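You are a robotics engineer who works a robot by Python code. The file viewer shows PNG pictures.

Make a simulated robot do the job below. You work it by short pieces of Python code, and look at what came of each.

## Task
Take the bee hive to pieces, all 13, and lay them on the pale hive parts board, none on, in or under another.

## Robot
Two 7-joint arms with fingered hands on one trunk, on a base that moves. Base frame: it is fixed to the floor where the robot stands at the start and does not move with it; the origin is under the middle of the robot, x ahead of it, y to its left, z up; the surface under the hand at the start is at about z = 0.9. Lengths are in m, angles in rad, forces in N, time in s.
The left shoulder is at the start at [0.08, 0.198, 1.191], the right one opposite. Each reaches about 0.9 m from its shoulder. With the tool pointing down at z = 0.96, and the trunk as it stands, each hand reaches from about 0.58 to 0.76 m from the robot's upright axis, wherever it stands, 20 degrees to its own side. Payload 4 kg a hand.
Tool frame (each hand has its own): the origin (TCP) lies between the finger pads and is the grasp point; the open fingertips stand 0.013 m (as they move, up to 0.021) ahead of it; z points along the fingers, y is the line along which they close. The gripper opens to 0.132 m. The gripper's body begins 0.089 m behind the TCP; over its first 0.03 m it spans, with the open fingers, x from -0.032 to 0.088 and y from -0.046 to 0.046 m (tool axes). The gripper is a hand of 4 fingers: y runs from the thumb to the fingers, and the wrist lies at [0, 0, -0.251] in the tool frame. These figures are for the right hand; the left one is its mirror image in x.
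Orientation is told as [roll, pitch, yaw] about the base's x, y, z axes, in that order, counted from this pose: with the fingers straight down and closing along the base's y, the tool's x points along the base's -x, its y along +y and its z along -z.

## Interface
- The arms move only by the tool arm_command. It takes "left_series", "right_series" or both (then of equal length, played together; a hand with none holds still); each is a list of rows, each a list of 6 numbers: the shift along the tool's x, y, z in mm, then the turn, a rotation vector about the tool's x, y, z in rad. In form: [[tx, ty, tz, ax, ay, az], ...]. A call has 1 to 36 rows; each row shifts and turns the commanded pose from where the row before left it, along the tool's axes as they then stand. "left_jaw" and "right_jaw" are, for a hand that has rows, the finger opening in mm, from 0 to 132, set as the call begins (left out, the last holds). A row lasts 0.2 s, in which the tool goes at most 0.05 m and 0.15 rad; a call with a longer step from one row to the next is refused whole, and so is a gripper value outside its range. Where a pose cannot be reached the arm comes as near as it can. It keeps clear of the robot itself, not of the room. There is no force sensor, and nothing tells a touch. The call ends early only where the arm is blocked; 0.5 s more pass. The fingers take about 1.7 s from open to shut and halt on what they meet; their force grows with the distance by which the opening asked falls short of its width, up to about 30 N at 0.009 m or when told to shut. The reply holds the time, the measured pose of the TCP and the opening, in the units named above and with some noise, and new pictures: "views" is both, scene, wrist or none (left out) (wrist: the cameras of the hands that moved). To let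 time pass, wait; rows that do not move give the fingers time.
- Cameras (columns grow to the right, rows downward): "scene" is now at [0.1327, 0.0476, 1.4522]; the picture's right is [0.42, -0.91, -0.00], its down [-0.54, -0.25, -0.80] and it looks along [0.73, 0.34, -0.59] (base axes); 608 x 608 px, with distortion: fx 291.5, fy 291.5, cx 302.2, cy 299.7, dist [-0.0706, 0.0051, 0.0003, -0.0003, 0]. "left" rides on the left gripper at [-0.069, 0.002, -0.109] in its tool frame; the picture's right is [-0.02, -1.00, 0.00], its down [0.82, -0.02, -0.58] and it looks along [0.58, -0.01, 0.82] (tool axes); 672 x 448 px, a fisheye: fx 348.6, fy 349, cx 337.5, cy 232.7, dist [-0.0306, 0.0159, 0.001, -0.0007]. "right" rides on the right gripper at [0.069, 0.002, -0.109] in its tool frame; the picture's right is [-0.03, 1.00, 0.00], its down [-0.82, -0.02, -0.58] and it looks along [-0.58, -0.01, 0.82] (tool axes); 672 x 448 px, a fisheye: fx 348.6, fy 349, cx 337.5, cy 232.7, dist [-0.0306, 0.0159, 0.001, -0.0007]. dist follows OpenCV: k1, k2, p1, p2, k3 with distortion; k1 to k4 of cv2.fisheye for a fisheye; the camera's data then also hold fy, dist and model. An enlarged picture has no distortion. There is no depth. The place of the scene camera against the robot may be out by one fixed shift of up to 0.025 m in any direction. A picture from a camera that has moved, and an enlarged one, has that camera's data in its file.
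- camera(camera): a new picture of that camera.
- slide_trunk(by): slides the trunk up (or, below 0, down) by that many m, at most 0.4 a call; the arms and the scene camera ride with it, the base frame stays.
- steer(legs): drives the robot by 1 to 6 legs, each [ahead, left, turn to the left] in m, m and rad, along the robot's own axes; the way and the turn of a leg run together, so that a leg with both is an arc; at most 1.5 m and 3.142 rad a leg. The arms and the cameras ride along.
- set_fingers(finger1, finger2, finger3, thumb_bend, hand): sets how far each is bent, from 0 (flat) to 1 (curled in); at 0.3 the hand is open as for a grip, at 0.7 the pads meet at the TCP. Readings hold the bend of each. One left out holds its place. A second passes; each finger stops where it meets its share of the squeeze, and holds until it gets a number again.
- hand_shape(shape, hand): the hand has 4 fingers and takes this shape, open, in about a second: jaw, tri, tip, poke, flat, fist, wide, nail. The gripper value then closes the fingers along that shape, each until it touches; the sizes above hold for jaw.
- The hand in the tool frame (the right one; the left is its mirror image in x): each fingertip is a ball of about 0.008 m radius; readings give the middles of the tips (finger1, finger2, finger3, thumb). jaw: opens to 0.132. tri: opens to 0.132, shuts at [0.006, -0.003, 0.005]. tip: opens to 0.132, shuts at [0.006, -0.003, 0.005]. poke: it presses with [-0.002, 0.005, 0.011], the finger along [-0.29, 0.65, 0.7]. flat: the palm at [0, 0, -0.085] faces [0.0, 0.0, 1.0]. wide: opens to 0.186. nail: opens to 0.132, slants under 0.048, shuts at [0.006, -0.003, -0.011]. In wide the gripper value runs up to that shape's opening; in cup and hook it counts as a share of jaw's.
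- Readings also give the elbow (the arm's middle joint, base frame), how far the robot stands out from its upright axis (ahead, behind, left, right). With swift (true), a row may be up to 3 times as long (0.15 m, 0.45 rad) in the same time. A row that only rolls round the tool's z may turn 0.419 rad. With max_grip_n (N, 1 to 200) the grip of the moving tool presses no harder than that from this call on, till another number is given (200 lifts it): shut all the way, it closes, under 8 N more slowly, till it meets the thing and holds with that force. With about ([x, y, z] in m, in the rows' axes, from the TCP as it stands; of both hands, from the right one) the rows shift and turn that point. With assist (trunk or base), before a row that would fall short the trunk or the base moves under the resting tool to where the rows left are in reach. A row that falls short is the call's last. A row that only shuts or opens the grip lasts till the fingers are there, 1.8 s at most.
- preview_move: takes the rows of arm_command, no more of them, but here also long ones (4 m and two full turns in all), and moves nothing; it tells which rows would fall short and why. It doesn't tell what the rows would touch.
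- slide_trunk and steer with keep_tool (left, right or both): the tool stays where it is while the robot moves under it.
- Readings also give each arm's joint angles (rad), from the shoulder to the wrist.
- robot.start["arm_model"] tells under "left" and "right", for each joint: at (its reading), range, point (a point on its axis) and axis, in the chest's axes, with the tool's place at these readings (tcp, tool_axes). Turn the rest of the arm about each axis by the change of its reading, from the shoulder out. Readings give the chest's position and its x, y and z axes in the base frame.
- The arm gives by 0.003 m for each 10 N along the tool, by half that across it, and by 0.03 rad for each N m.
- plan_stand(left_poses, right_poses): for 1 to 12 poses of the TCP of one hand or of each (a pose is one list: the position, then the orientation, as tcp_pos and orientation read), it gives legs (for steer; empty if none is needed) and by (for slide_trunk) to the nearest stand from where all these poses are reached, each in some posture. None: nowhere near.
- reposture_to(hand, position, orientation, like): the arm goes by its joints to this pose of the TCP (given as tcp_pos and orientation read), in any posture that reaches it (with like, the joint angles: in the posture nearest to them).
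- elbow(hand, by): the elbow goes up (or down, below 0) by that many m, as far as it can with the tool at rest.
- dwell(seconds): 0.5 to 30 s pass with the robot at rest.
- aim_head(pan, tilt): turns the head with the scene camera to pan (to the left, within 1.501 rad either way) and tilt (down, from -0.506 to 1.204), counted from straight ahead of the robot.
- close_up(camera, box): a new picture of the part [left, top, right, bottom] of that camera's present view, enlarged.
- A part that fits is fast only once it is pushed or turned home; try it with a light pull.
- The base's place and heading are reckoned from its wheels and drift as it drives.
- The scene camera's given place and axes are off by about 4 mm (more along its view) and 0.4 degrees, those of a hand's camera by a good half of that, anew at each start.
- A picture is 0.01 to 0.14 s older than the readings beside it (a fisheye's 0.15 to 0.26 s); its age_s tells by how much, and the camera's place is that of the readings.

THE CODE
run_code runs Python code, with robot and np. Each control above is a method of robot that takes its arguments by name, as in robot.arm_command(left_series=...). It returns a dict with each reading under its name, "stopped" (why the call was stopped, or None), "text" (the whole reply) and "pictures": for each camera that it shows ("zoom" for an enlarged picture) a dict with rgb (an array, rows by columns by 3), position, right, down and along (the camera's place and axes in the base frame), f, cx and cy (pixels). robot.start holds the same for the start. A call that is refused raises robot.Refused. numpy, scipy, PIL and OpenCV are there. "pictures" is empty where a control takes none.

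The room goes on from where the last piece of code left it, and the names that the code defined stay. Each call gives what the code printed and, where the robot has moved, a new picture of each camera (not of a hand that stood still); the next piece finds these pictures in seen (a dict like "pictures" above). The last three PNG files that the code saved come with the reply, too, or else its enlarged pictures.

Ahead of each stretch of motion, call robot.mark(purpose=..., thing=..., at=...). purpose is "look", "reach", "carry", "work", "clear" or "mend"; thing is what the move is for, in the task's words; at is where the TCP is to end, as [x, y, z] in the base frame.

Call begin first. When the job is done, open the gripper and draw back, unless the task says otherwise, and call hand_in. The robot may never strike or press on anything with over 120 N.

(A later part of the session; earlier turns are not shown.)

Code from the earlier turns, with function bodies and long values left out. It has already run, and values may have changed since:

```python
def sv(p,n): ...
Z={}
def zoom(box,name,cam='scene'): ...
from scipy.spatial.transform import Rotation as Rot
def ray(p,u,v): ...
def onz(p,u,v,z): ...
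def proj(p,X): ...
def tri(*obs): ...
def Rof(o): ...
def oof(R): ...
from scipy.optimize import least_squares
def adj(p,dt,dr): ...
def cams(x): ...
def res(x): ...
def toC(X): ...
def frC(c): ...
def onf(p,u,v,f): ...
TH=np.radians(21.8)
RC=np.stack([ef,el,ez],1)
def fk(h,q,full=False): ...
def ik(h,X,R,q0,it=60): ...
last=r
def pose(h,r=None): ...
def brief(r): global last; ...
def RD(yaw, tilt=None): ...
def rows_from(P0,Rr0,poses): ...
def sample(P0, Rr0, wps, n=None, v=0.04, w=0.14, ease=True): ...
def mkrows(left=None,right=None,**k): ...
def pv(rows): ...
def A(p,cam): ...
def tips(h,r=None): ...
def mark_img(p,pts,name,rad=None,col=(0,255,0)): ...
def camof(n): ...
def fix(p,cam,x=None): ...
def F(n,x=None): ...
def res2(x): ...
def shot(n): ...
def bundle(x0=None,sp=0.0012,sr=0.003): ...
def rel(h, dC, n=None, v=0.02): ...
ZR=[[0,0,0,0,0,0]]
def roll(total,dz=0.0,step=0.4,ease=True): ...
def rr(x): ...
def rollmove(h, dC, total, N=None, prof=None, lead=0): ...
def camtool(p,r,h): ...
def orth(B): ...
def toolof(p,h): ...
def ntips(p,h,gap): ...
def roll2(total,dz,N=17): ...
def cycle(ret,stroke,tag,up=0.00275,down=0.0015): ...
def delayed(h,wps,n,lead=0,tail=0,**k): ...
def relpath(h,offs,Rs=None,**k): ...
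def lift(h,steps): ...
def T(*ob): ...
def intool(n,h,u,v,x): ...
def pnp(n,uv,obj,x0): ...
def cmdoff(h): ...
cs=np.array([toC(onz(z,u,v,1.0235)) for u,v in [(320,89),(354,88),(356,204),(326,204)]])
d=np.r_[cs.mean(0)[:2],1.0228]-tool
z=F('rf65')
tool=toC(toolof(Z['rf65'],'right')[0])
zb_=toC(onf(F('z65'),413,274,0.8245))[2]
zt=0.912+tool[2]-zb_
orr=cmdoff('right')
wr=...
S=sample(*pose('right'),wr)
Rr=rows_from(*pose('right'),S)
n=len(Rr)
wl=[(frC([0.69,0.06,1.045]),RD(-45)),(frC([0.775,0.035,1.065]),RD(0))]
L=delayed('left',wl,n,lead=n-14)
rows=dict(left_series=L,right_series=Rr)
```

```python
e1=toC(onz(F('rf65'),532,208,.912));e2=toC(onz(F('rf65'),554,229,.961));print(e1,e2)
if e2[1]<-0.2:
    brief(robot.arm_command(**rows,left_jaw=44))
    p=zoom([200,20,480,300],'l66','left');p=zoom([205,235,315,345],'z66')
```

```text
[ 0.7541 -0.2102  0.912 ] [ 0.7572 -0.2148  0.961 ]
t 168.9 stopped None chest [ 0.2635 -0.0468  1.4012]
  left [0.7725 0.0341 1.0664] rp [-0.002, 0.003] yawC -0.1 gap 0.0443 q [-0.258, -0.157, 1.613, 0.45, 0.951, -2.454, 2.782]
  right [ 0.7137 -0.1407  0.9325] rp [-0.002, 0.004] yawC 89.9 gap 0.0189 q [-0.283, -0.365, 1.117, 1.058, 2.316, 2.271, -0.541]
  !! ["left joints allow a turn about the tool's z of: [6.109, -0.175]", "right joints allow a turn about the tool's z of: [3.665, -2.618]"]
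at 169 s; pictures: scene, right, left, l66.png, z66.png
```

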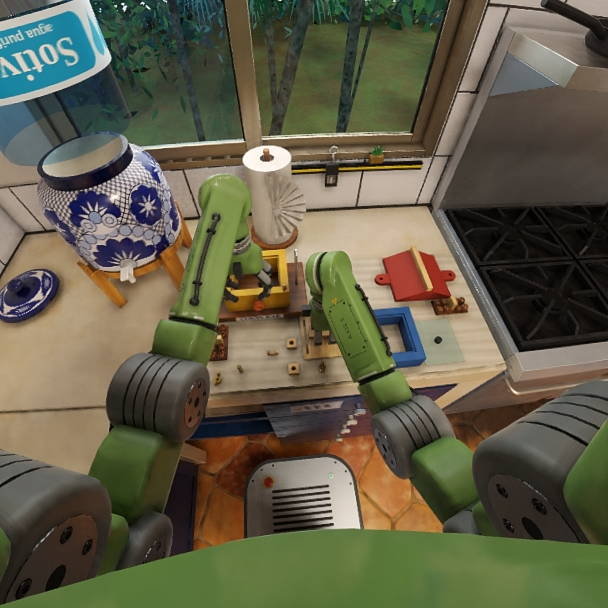

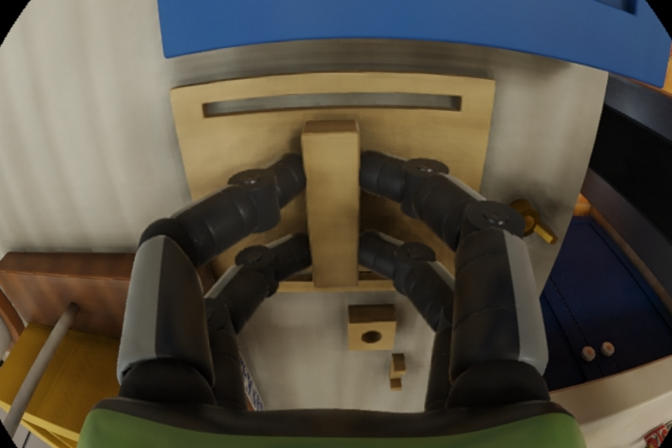

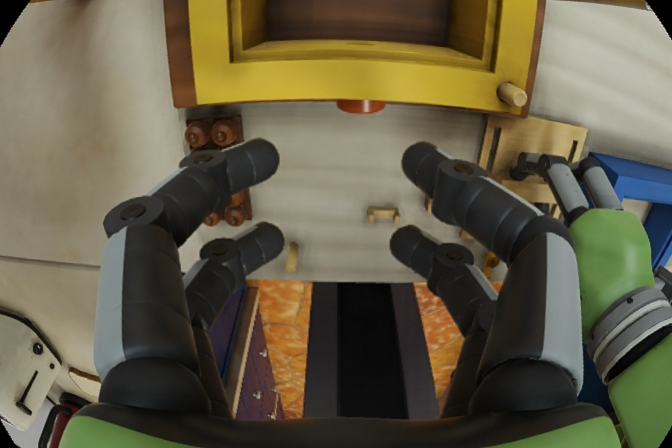

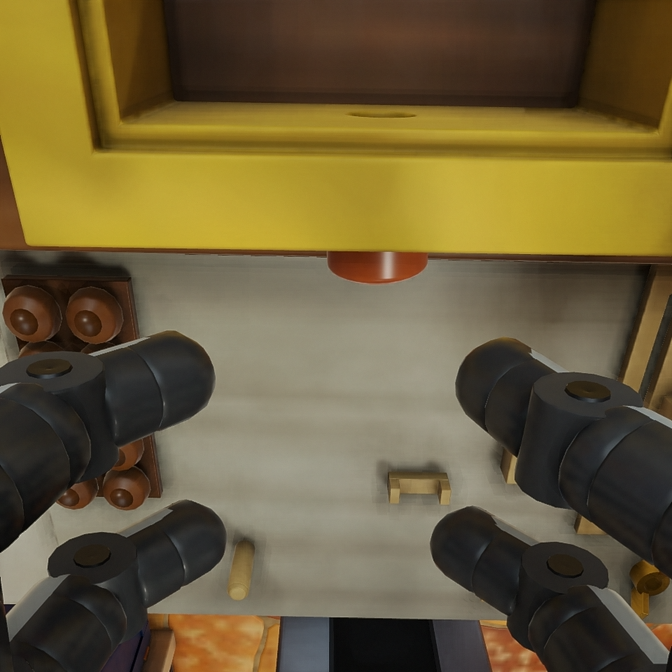

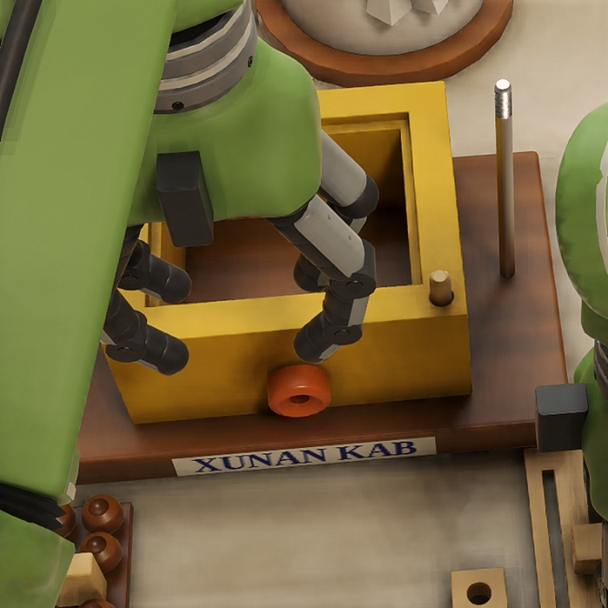

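```python
p=zoom([240,290,280,330],'z67');p=zoom([320,30,400,130],'l67','left')
z=F('l66');print('wall top front',toC(onz(z,376,252,1.008)),'hole w',toC(onf(z,348,114,0.8275)),toC(onf(z,417,114,0.8275)))
print('collar',toC(onz(z,328,262,0.966)),toC(onz(z,427,263,0.966)),toC(onz(z,378,283,0.9795)))
print('cradle',toC(onz(z,389,503,0.925)),toC(onz(z,400,503,0.925)),toC(onz(z,441,503,0.925)),toC(onz(z,451,503,0.925)))
print(toC(toolof(Z['l66'],'left')[0]))
```

```text
wall top front [0.8005 0.0222 1.008 ] hole w [0.8275 0.0296 0.9969] [0.8275 0.0134 0.9924]
collar [0.7871 0.0334 0.966 ] [0.7875 0.0038 0.966 ] [0.7851 0.0191 0.9795]
cradle [0.6731 0.0039 0.925 ] [ 0.6732 -0.001   0.925 ] [ 0.6736 -0.0194  0.925 ] [ 0.6737 -0.0239  0.925 ]
[0.7734 0.0324 1.0665]
at 169 s; pictures: z67.png, l67.png
```

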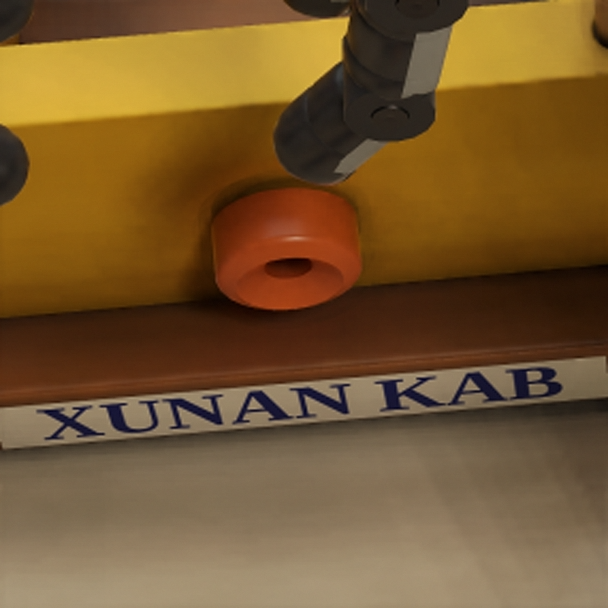

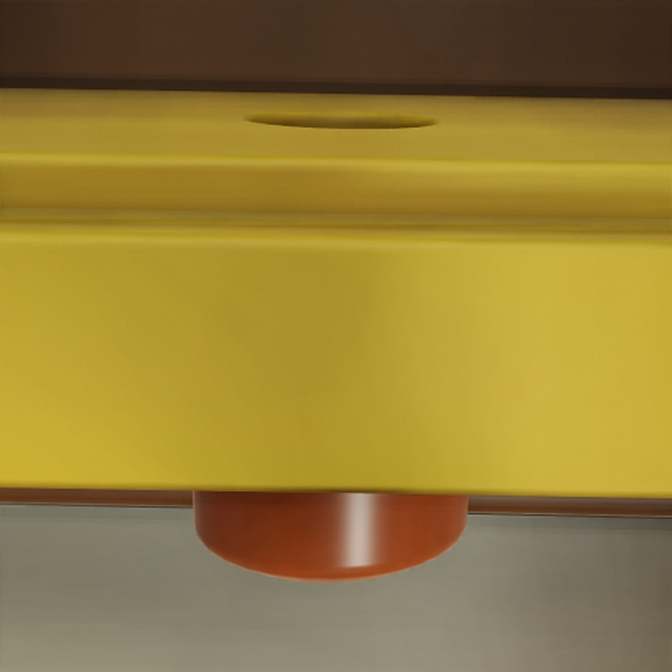

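```python
Rt=RD(0,[0,-45,0])
ol=cmdoff('left')
wl=[(frC([0.752,0.026,1.02]),RD(0,[0,-25,0]),0.02),(frC(np.array([0.7555,0.020,0.978])-ol),Rt,0.02)]
L=rows_from(*pose('left'),sample(*pose('left'),wl,n=10));n=len(L)
Rr=delayed('right',[(frC([0.714,-0.14,0.975]),RD(90),0.018),(frC([0.77,-0.15,1.065]),RD(90),0.03)],n,lead=3);print(n,len(Rr))
rows=dict(left_series=L,right_series=Rr);t=pv(rows)
if 'every row' in t:
    robot.mark(purpose='reach',thing='entrance tube; let go of the divider',at=list(frC([0.777,0.020,0.957])))
    brief(robot.arm_command(**rows,right_jaw=34))
    p=zoom([220,20,460,260],'l68','left');p=zoom([225,275,295,345],'z68')
```

```text
10 10
preview {'left_series': 10, 'right_series': 10} every row is in reach
left fingertips at the last pose, as now bent (base frame): [[0.698, 0.333, 0.987], [0.675, 0.324, 0.961], [0.697, 0.268, 0.961], [0.721, 0.278, 0.987]]
right fingertips at the last pose, as now bent (base frame): [[0.764, 0.126, 1.059], [0.751, 0.16, 1.059], [0.779, 0.171, 1.059], [0.792, 0.136, 1.059]]
t 172.0 stopped None chest [ 0.2638 -0.0469  1.399 ]
  left [0.7554 0.0209 0.9778] rp [0.002, -0.787] yawC 0.1 gap 0.0443 q [-0.504, -0.833, 1.141, 1.44, -0.061, -1.255, 2.501]
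  right [ 0.7708 -0.1489  1.0624] rp [-0.001, -0.004] yawC 89.9 gap 0.0341 q [-0.223, -0.166, 1.485, 0.658, 2.079, 2.604, -0.845]
  !! ["left joints allow a turn about the tool's z of: [5.411, -0.524]", "right joints allow a turn about the tool's z of: [4.014, -2.269]"]
at 172 s; pictures: scene, right, left, l68.png, z68.png
```

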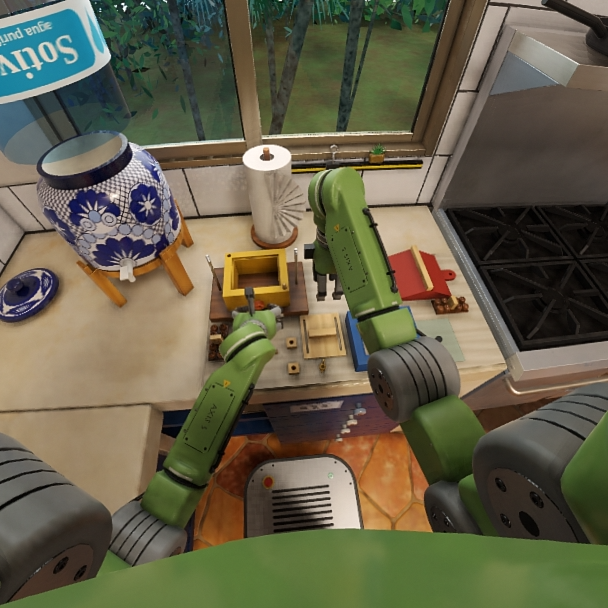

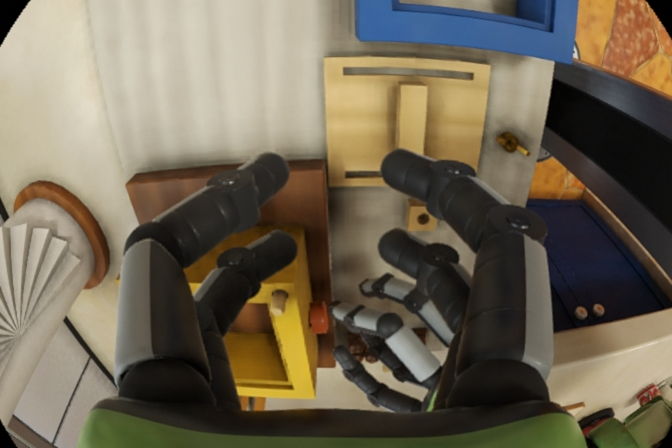

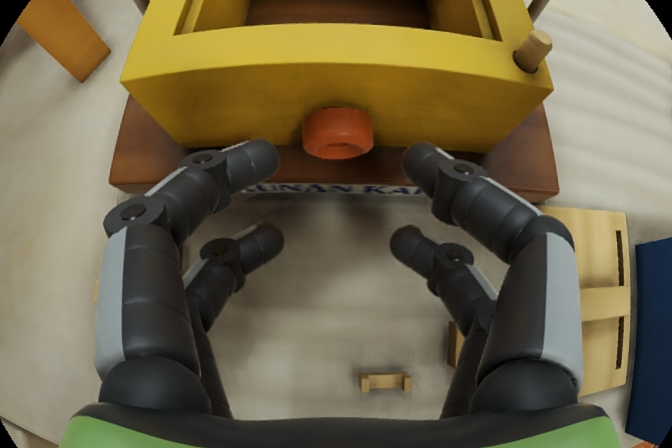

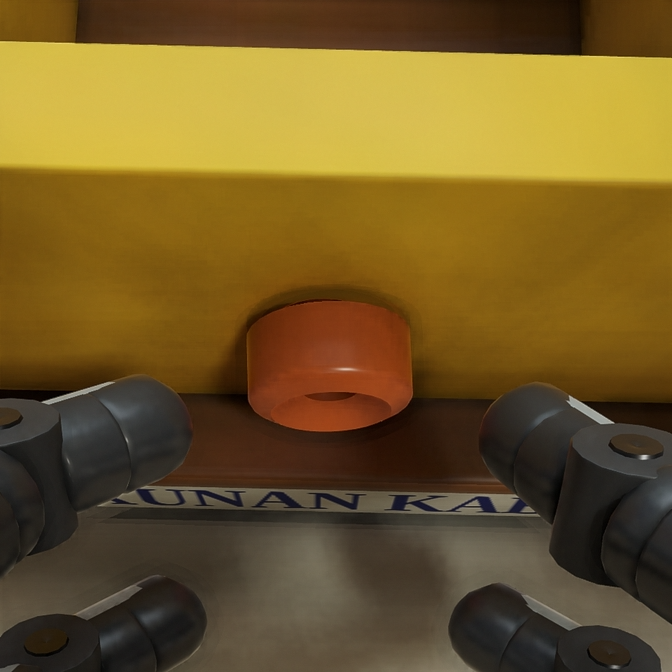

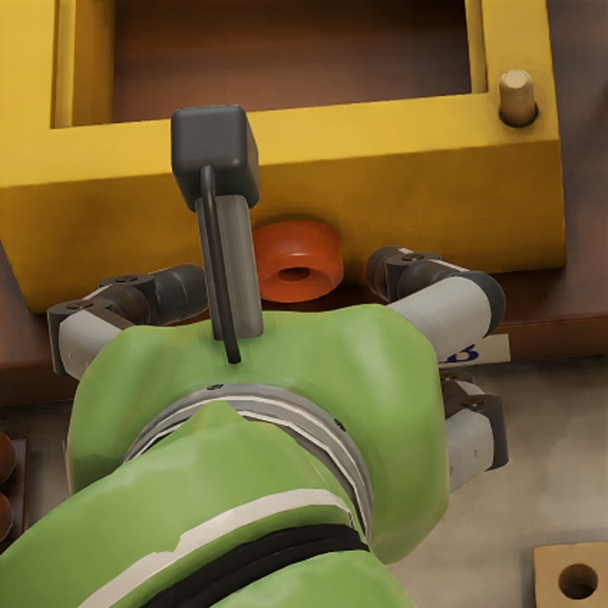

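```python
z=F('l68');wt=toC(onz(z,330,177,1.008));wb=toC(onz(z,450,399,.938));print(wt,wb)
cs=np.array([toC(onz(z,u,v,.966)) for u,v in [(247,338),(411,340),(247,394),(412,397)]]);print(cs)
P,R=toolof(Z['l68'],'left');ball=toC(P+R@np.array([-0.018,0,0.005]));print(toC(P),ball)
print('axis z from width',toC(onf(z,330,301,wt[0])),toC(onf(z,330,431,cs[2,0])))
d=np.array([(wt[0]+wb[0])/2-0.009,cs[:,1].mean(),0.966])-ball;print(d)
```

```text
[0.8017 0.0206 1.008 ] [ 0.8022 -0.0068  0.938 ]
[[0.8006 0.0353 0.966 ]
 [0.801  0.005  0.966 ]
 [0.7896 0.0349 0.966 ]
 [0.7898 0.0048 0.966 ]]
[0.7575 0.0193 0.9795] [0.7737 0.0193 0.9888]
axis z from width [0.8017 0.0202 0.9774] [0.7896 0.0195 0.9492]
[ 0.0193  0.0007 -0.0228]
at 172 s; pictures: none, as the robot has not moved
```

```python
brief(robot.arm_command(left_series=rel('left',[0.0193,0.0007,-0.0243],3)))
p=zoom([250,90,430,270],'l69','left')
robot.mark(purpose='work',thing='entrance tube: pinch and pull out',at=list(frC([0.737,0.020,0.955])))
brief(robot.arm_command(left_series=ZR,left_jaw=0,max_grip_n=20));print(last['left_fingertips'])
p=zoom([250,90,430,270],'l70','left');p=zoom([280,270,400,390],'r70','right')
```

```text
t 173.1 stopped None chest [ 0.2639 -0.0485  1.4026]
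  left [0.7748 0.0201 0.953 ] rp [0.001, -0.789] yawC 0.1 gap 0.0447 q [-0.471, -0.747, 1.101, 1.318, -0.091, -1.15, 2.466]
  right [ 0.7697 -0.1486  1.0633] rp [-0.003, -0.004] yawC 89.9 gap 0.0341 q [-0.223, -0.168, 1.468, 0.672, 2.089, 2.592, -0.834]
  !! ["left joints allow a turn about the tool's z of: [5.411, -0.524]"]
t 173.8 stopped None chest [ 0.2641 -0.0484  1.4026]
  left [0.7748 0.0201 0.9531] rp [0.001, -0.789] yawC -0.0 gap 0.0312 q [-0.471, -0.749, 1.101, 1.318, -0.091, -1.15, 2.466]
  right [ 0.7701 -0.1486  1.0631] rp [-0.001, -0.004] yawC 89.9 gap 0.0341 q [-0.223, -0.166, 1.468, 0.672, 2.089, 2.59, -0.834]
  !! ["left joints allow a turn about the tool's z of: [5.411, -0.524]"]
[[-0.0184, 0.0254, 0.0051], [0.0179, 0.0229, 0.0054], [0.0188, -0.0215, 0.0052], [-0.0183, -0.0232, 0.0047]]
at 174 s; pictures: scene, left, l69.png, l70.png, r70.png
```

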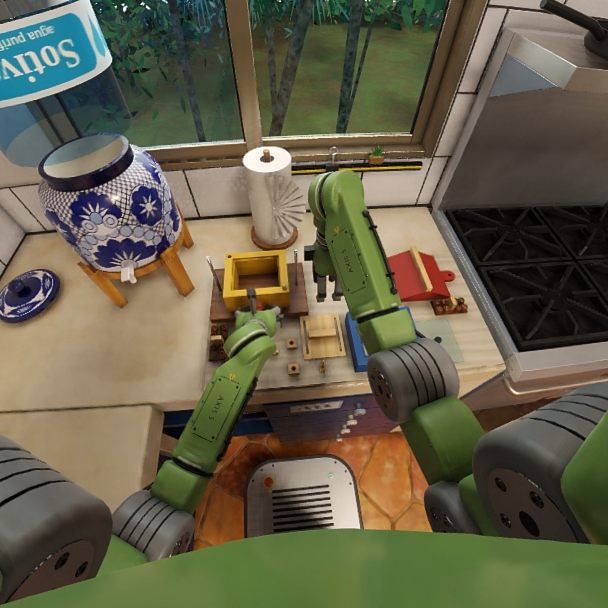

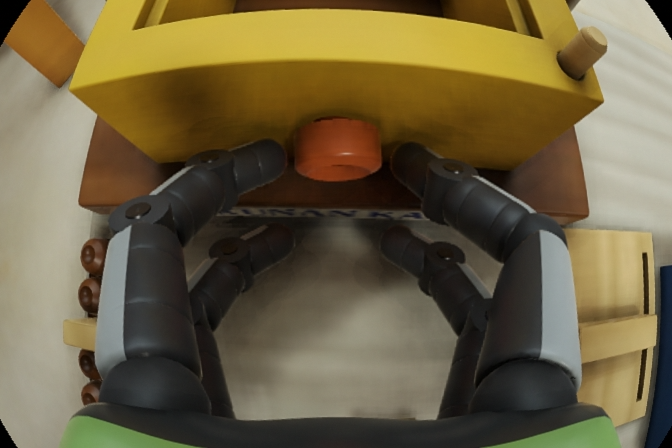

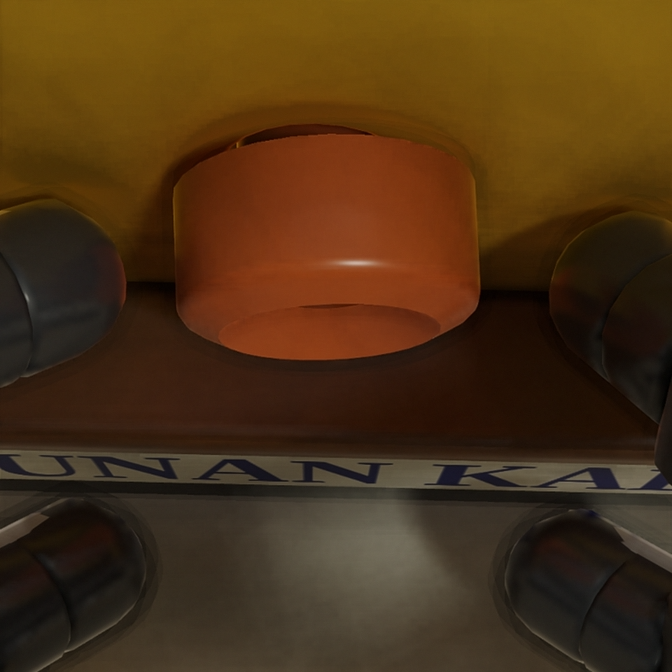

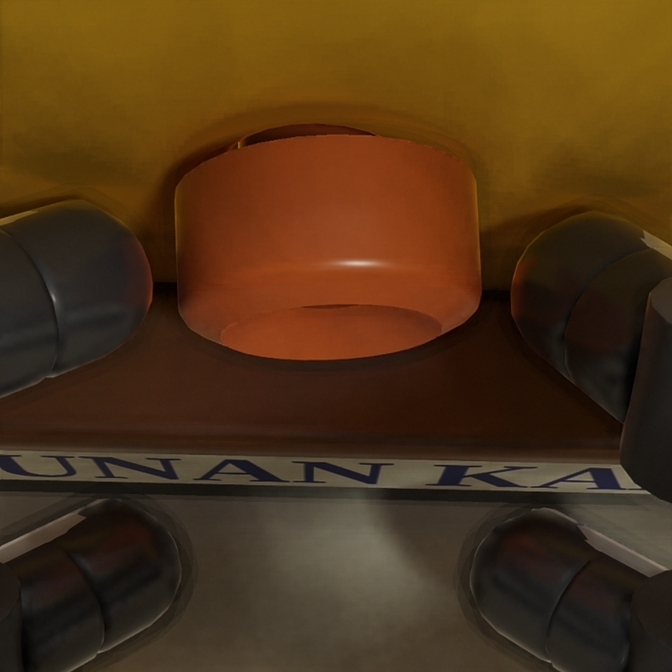

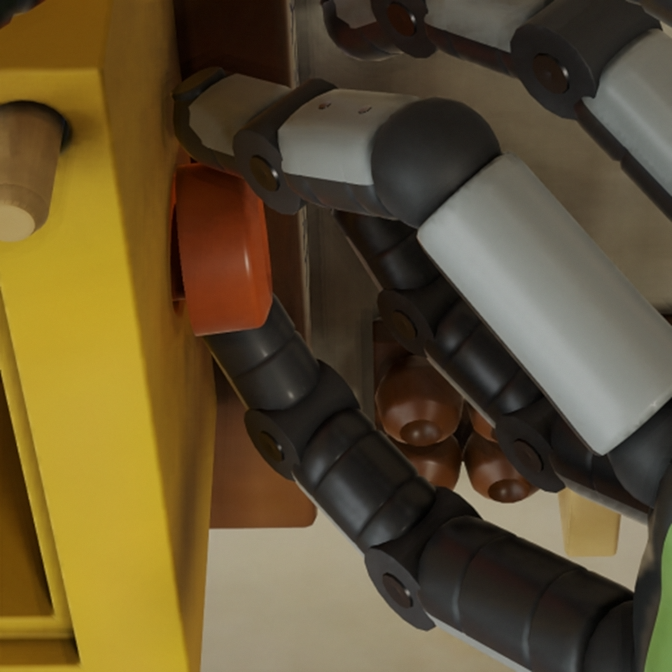

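```python
p=zoom([250,90,430,270],'l71','left');p=zoom([280,270,400,390],'r71','right')
print(toC(toolof(Z['l71'],'left')[0]))
```

```text
[0.7745 0.0192 0.9544]
at 174 s; pictures: l71.png, r71.png
```

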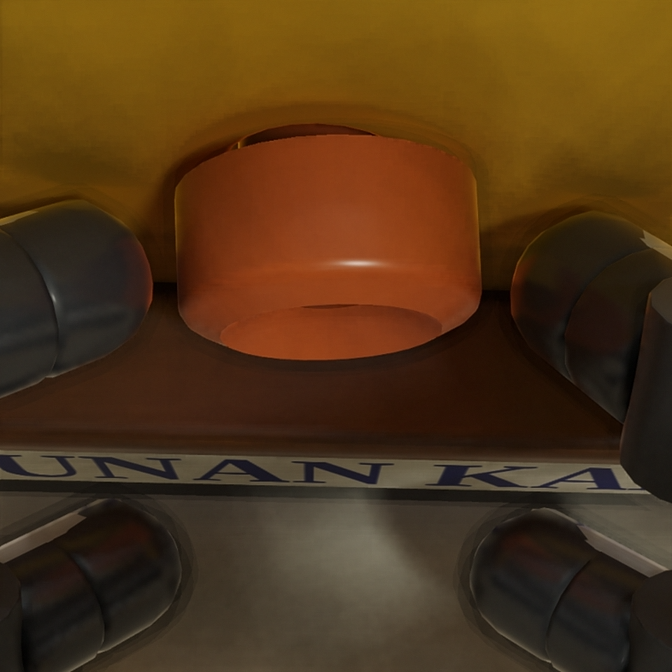

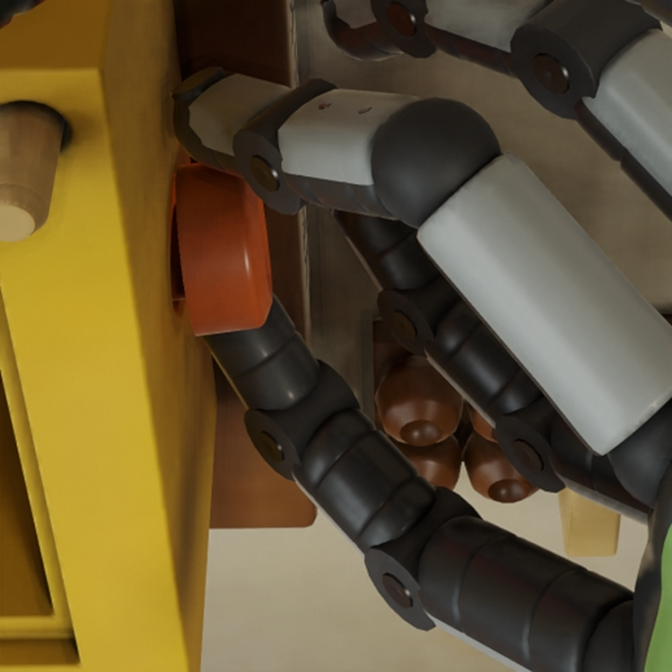

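```python
def shifts(h,dirC,steps):
    d=pose(h)[1].T@frC(dirC);return [[float(d[0]*a),float(d[1]*a),float(d[2]*a),0,0,0] for a in steps]
brief(robot.arm_command(left_series=shifts('left',[1,0,0],[1.5,0,0,0,-2,-3,-3.5])));print(last['left_fingertips'])
p=zoom([250,90,430,270],'l72','left');p=zoom([280,270,400,390],'r72','right')
```

```text
t 175.7 stopped None chest [ 0.2642 -0.0484  1.4026]
  left [0.7679 0.0193 0.9535] rp [0.001, -0.788] yawC 0.1 gap 0.017 q [-0.485, -0.773, 1.103, 1.34, -0.099, -1.157, 2.487]
  right [ 0.77   -0.1485  1.0632] rp [-0.001, -0.004] yawC 89.9 gap 0.0341 q [-0.223, -0.168, 1.468, 0.672, 2.089, 2.592, -0.834]
  !! ["left joints allow a turn about the tool's z of: [5.411, -0.524]"]
[[-0.0187, 0.0203, 0.0032], [0.0182, 0.0055, 0.0041], [0.0167, -0.005, 0.0039], [-0.0187, -0.0184, 0.0051]]
at 176 s; pictures: scene, left, l72.png, r72.png
```

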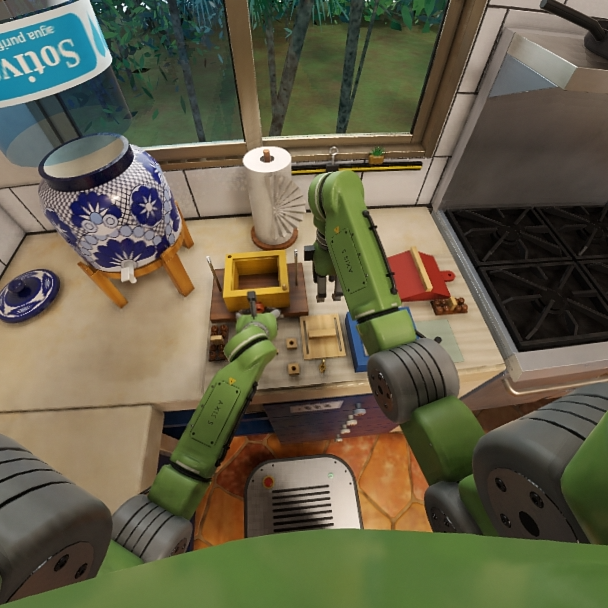

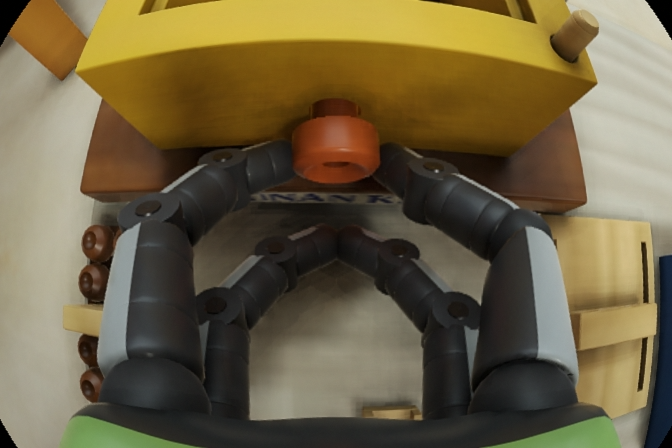

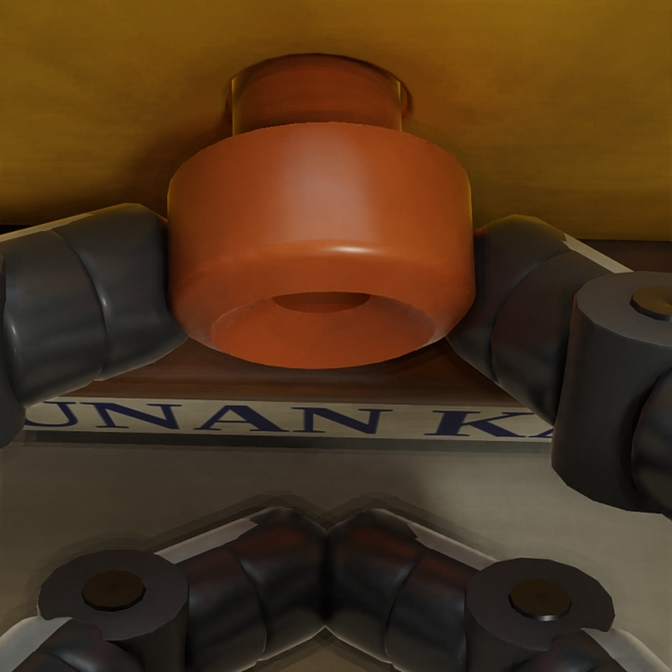

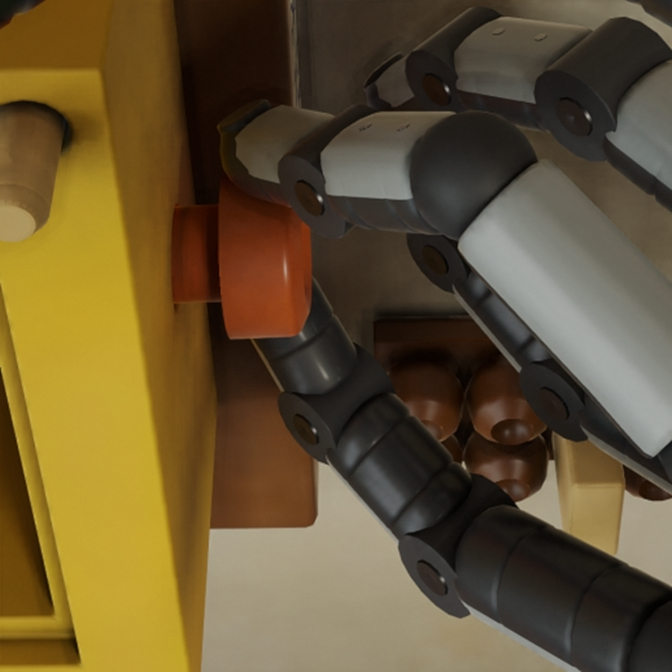

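```python
brief(robot.arm_command(left_series=shifts('left',[1,0,0],[-4,-7,-8,-8,-5])));print(last['left_fingertips'])
p=zoom([240,50,440,250],'l73','left');p=zoom([290,265,410,385],'r73','right')
```

```text
t 177.0 stopped None chest [ 0.2643 -0.0483  1.4026]
  left [0.7369 0.0199 0.9531] rp [0.001, -0.788] yawC 0.1 gap 0.017 q [-0.541, -0.878, 1.105, 1.429, -0.136, -1.169, 2.557]
  right [ 0.7702 -0.1484  1.0631] rp [-0.001, -0.004] yawC 89.9 gap 0.0341 q [-0.223, -0.166, 1.468, 0.672, 2.089, 2.592, -0.834]
  !! ["left joints allow a turn about the tool's z of: [5.585, -0.349]"]
[[-0.0187, 0.0203, 0.0032], [0.0182, 0.0055, 0.0041], [0.0167, -0.005, 0.0039], [-0.0187, -0.0184, 0.0051]]
at 177 s; pictures: scene, left, l73.png, r73.png
```

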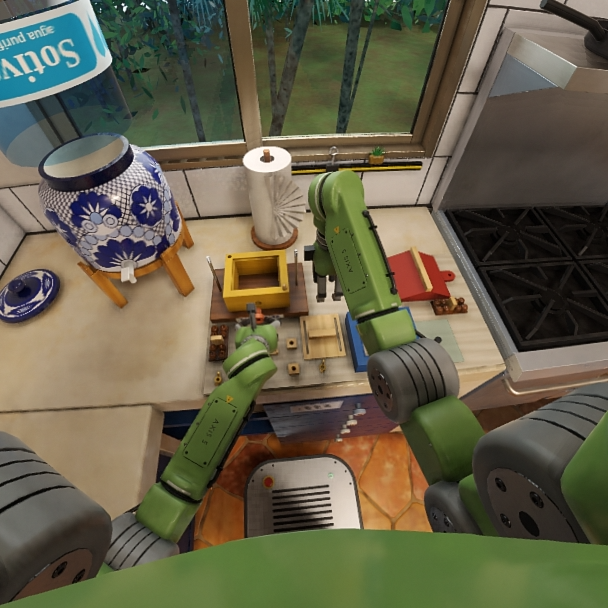

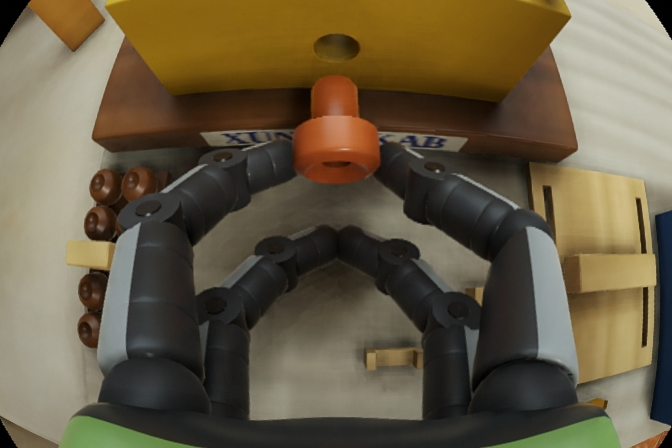

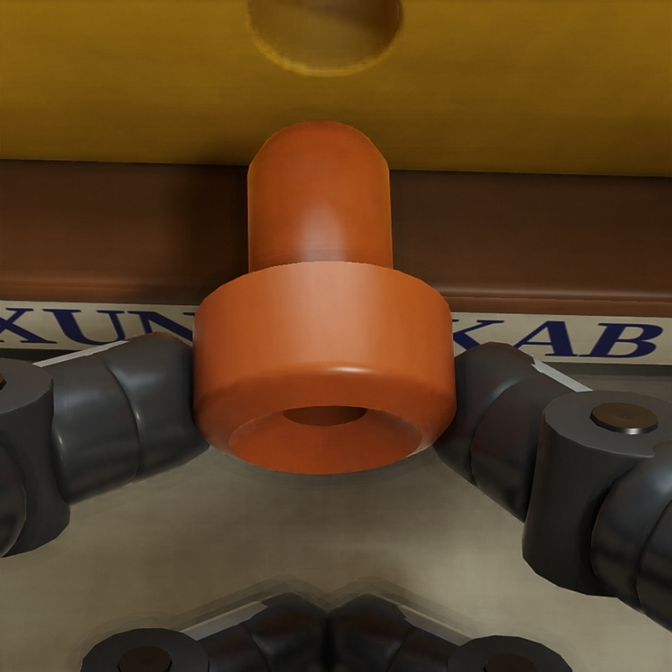

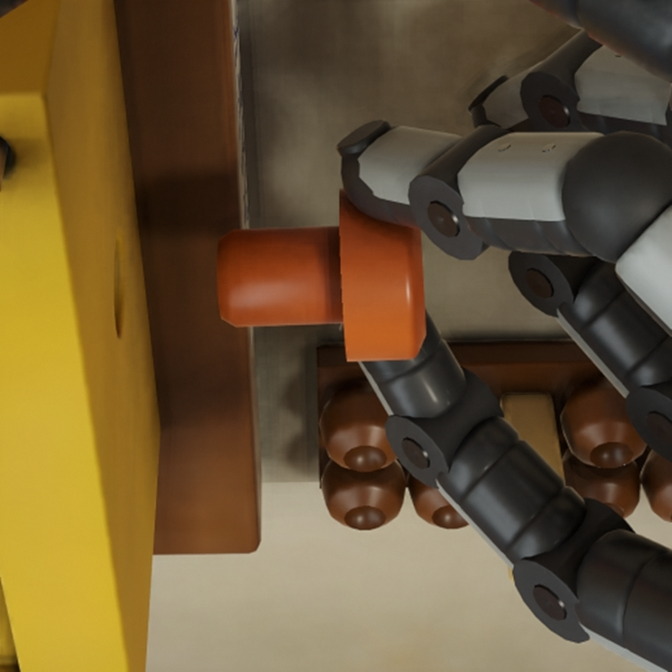

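```python
e_=T(('r73',219,278),('l73',318,150));b_=T(('r73',343,276),('l73',325,312));f_=T(('r73',424,277),('l73',326,430));print(e_,b_,f_)
P,R=toolof(Z['l73'],'left');print(toC(P))
ax=e_[:3]-f_[:3];print(np.linalg.norm(ax),np.degrees(np.arctan2(ax[2],ax[0])),np.degrees(np.arctan2(ax[1],ax[0])))
# fit the collar's rims in the left picture
def circ_res(x,n,pts,off,rad):
    c=x[:3];a=np.array([np.cos(x[3])*np.cos(x[4]),np.cos(x[3])*np.sin(x[4]),np.sin(x[3])]);out=[]
    u=np.cross(a,[0,0,1]);u/=np.linalg.norm(u);v=np.cross(a,u);t=np.linspace(0,2*np.pi,720)
    C3=c+off*a+rad*(np.outer(np.cos(t),u)+np.outer(np.sin(t),v));q=proj(F(n),C3@RC.T)
    return [np.min(np.linalg.norm(q-np.array(p_),axis=1)) for p_ in pts]
back=[(196,311),(215,288),(260,269),(325,262),(390,269),(435,292),(453,318)];backr=[(340,191),(342,276),(346,360)]
mouth=[(229,445),(260,419),(325,405),(390,420),(422,450)]
def rs(x): return circ_res(x,'l73',back,0,x[5])+circ_res(x,'r73',backr,0,x[5])+circ_res(x,'l73',mouth,-x[6],x[7])+[(x[6]-0.014)/0.0002,(x[4]-np.arctan2(ax[1],ax[0]))/0.003]
s=least_squares(rs,np.r_[b_[:3],0,0,0.0148,0.014,0.011],x_scale=0.001,diff_step=None);print(s.x,np.degrees(s.x[3:5]),np.round(s.fun,1))
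```

```text
[0.7842 0.0219 0.966  0.0006] [0.7623 0.0205 0.9675 0.0003] [0.7479 0.0201 0.9683 0.0005]
[0.7366 0.0191 0.9539]
0.03650099131620951 -3.559721523996694 2.7534720908463313
[0.7619 0.0206 0.9647 0.0315 0.0388 0.0152 0.0146 0.0115] [1.8028 2.2255] [ 1.8  0.7  0.2  1.   0.9  3.8  1.1  0.5  4.7 10.6  2.1  1.1  4.4  3.9  3.9  3.2 -3.1]
at 177 s; pictures: none, as the robot has not moved
```

```python
p0,R0l=pose('left');ol=cmdoff('left');print(ol)
Rfin=Rot.from_rotvec(RC@np.radians([2.5,1.5,0])).as_matrix()@R0l@Rot.from_euler('z',np.pi).as_matrix()
otool=R.T@(frC(e_[:3])-P);ofin=toC(Rfin@otool);print(ofin)
tf=np.array([0.735,0.033,0.912])-ofin;print(tf)
def Rr_(a): return Rot.from_rotvec(a*RC@np.radians([2.5,1.5,0])).as_matrix()@R0l@Rot.from_euler('z',np.pi*a).as_matrix()
wl=[(frC([0.728,0.022,0.985]),Rr_(0.15)),(frC([0.728,0.028,1.012]),Rr_(0.5)),(frC(tf+[-0.006,0,0.04]-ol),Rr_(0.85)),(frC(tf+[0,0,0.012]-ol),Rfin)]
L=rows_from(*pose('left'),sample(*pose('left'),wl));n=len(L)
orr=cmdoff('right')
Rr=delayed('right',[(frC([0.80,-0.085,1.075]),RD(90),0.02),(frC(np.array([0.8137,-0.033,1.06])-orr),RD(90),0.02)],n,lead=n-8);print(n,len(Rr))
rows=dict(left_series=L,right_series=Rr);t=pv(rows)
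```

```text
[-0.0005  0.0011 -0.0004]
[-0.0131 -0.0006 -0.0474]
[0.7481 0.0336 0.9594]
24 24
preview {'left_series': 24, 'right_series': 24} every row is in reach
left fingertips at the last pose, as now bent (base frame): [[0.68, 0.286, 0.956], [0.699, 0.309, 0.981], [0.695, 0.319, 0.982], [0.666, 0.322, 0.957]]
right fingertips at the last pose, as now bent (base frame): [[0.751, 0.246, 1.055], [0.736, 0.279, 1.055], [0.784, 0.298, 1.055], [0.797, 0.264, 1.055]]
at 177 s; pictures: scene
```

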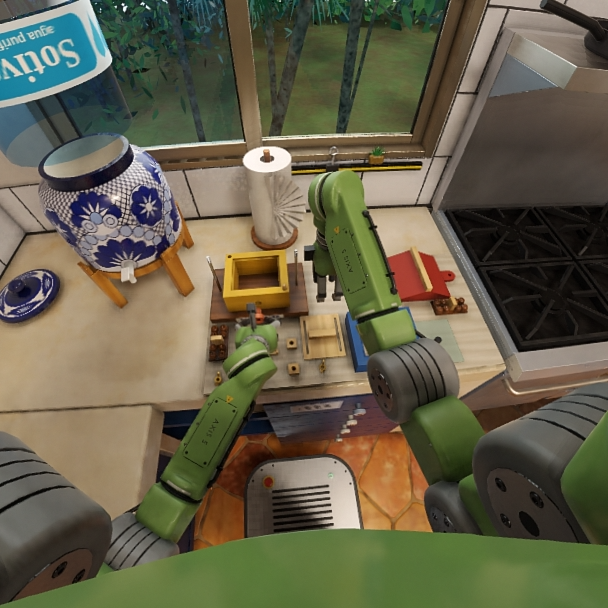

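```python
robot.mark(purpose='carry',thing='entrance tube to the hive parts board; right hand to the front dowel',at=list(frC(tf)))
brief(robot.arm_command(**rows,right_jaw=26))
p=zoom([240,50,440,250],'l74','left');p=zoom([220,60,460,300],'r74','right')
```

```text
t 182.8 stopped None chest [ 0.2643 -0.0458  1.4036]
  left [0.7472 0.0328 0.9732] rp [-0.055, 0.763] yawC -181.9 gap 0.016 q [-0.496, -0.888, 1.189, 1.408, -0.082, -1.243, -0.654]
  right [ 0.8139 -0.0321  1.0597] rp [0.004, 0.0] yawC 90.5 gap 0.0256 q [-0.428, 0.281, 1.059, 0.586, 2.162, 2.496, -0.564]
  !! ["left joints allow a turn about the tool's z of: [2.269, -3.665]", "right joints allow a turn about the tool's z of: [3.84, -2.618]"]
at 183 s; pictures: scene, right, left, l74.png, r74.png
```

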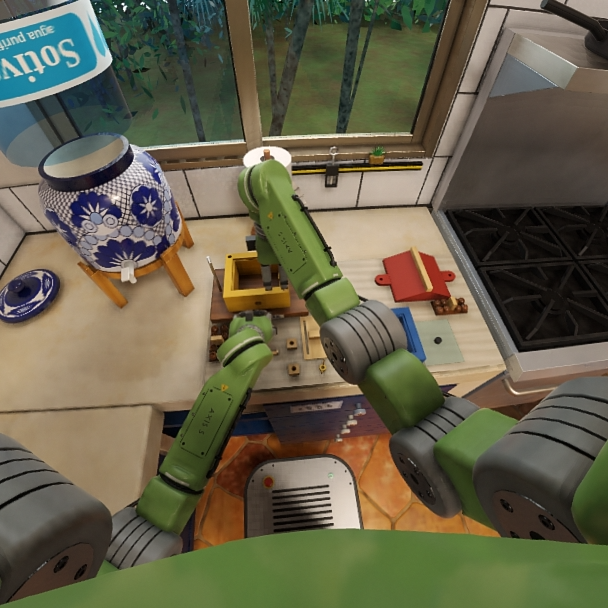

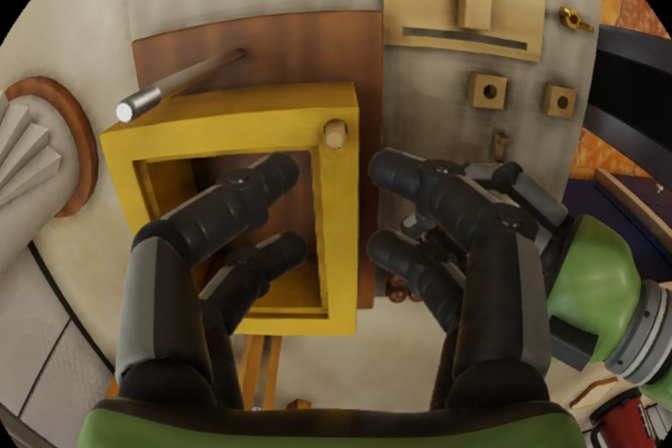

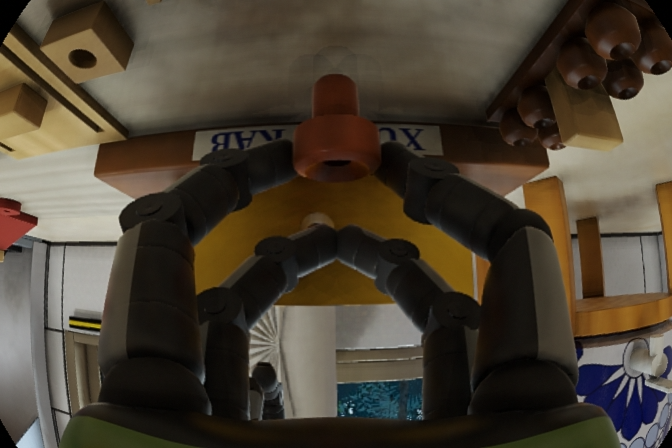

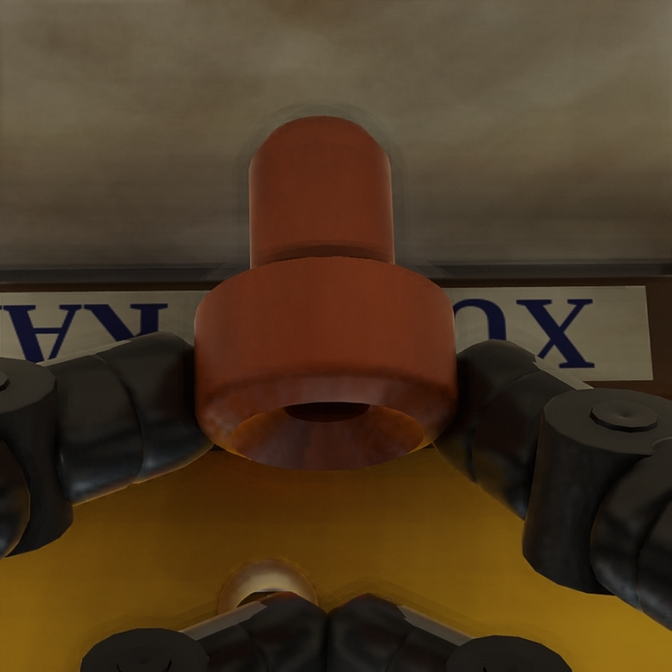

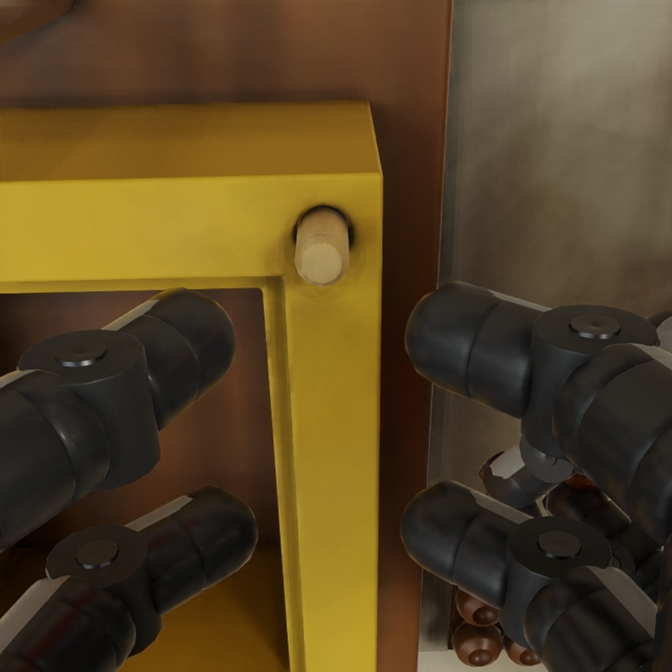

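```python
dw=toC(onz(F('r74'),323,232,1.008));dt=toC(onz(F('r74'),322,263,1.024));tr=toC(toolof(Z['r74'],'right')[0]);tl=toC(toolof(Z['l74'],'left')[0]);print(dw,dt,tr,tl)
d=np.r_[(dw[:2]+dt[:2])/2+[0,0.018],1.0225]-tr;print(d)
dz=0.9595-tl[2]
Rr=relpath('right',[[d[0],d[1],d[2]*0.5,0.014],[d[0],d[1],d[2],0.01]],n=5)
L=lift('left',list(np.array([.2,.3,.25,.15,.1])*dz*1000))
brief(robot.arm_command(left_series=L,right_series=Rr))
p=zoom([240,50,440,250],'l75','left');p=zoom([250,90,430,270],'r75','right')
```

```text
[ 0.8141 -0.0519  1.008 ] [ 0.8142 -0.0515  1.024 ] [ 0.8142 -0.0328  1.0604] [0.7487 0.03   0.9735]
[-0.     -0.0009 -0.0379]
t 184.3 stopped None chest [ 0.2639 -0.0468  1.4087]
  left [0.7486 0.0321 0.9579] rp [-0.053, 0.767] yawC -182.0 gap 0.016 q [-0.494, -0.873, 1.169, 1.353, -0.117, -1.178, -0.649]
  right [ 0.8137 -0.0325  1.0218] rp [0.002, 0.0] yawC 90.5 gap 0.0257 q [-0.426, 0.267, 0.937, 0.66, 2.25, 2.375, -0.478]
  !! ["left joints allow a turn about the tool's z of: [2.269, -3.665]", "right joints allow a turn about the tool's z of: [3.84, -2.618]"]
at 184 s; pictures: scene, right, left, l75.png, r75.png
```

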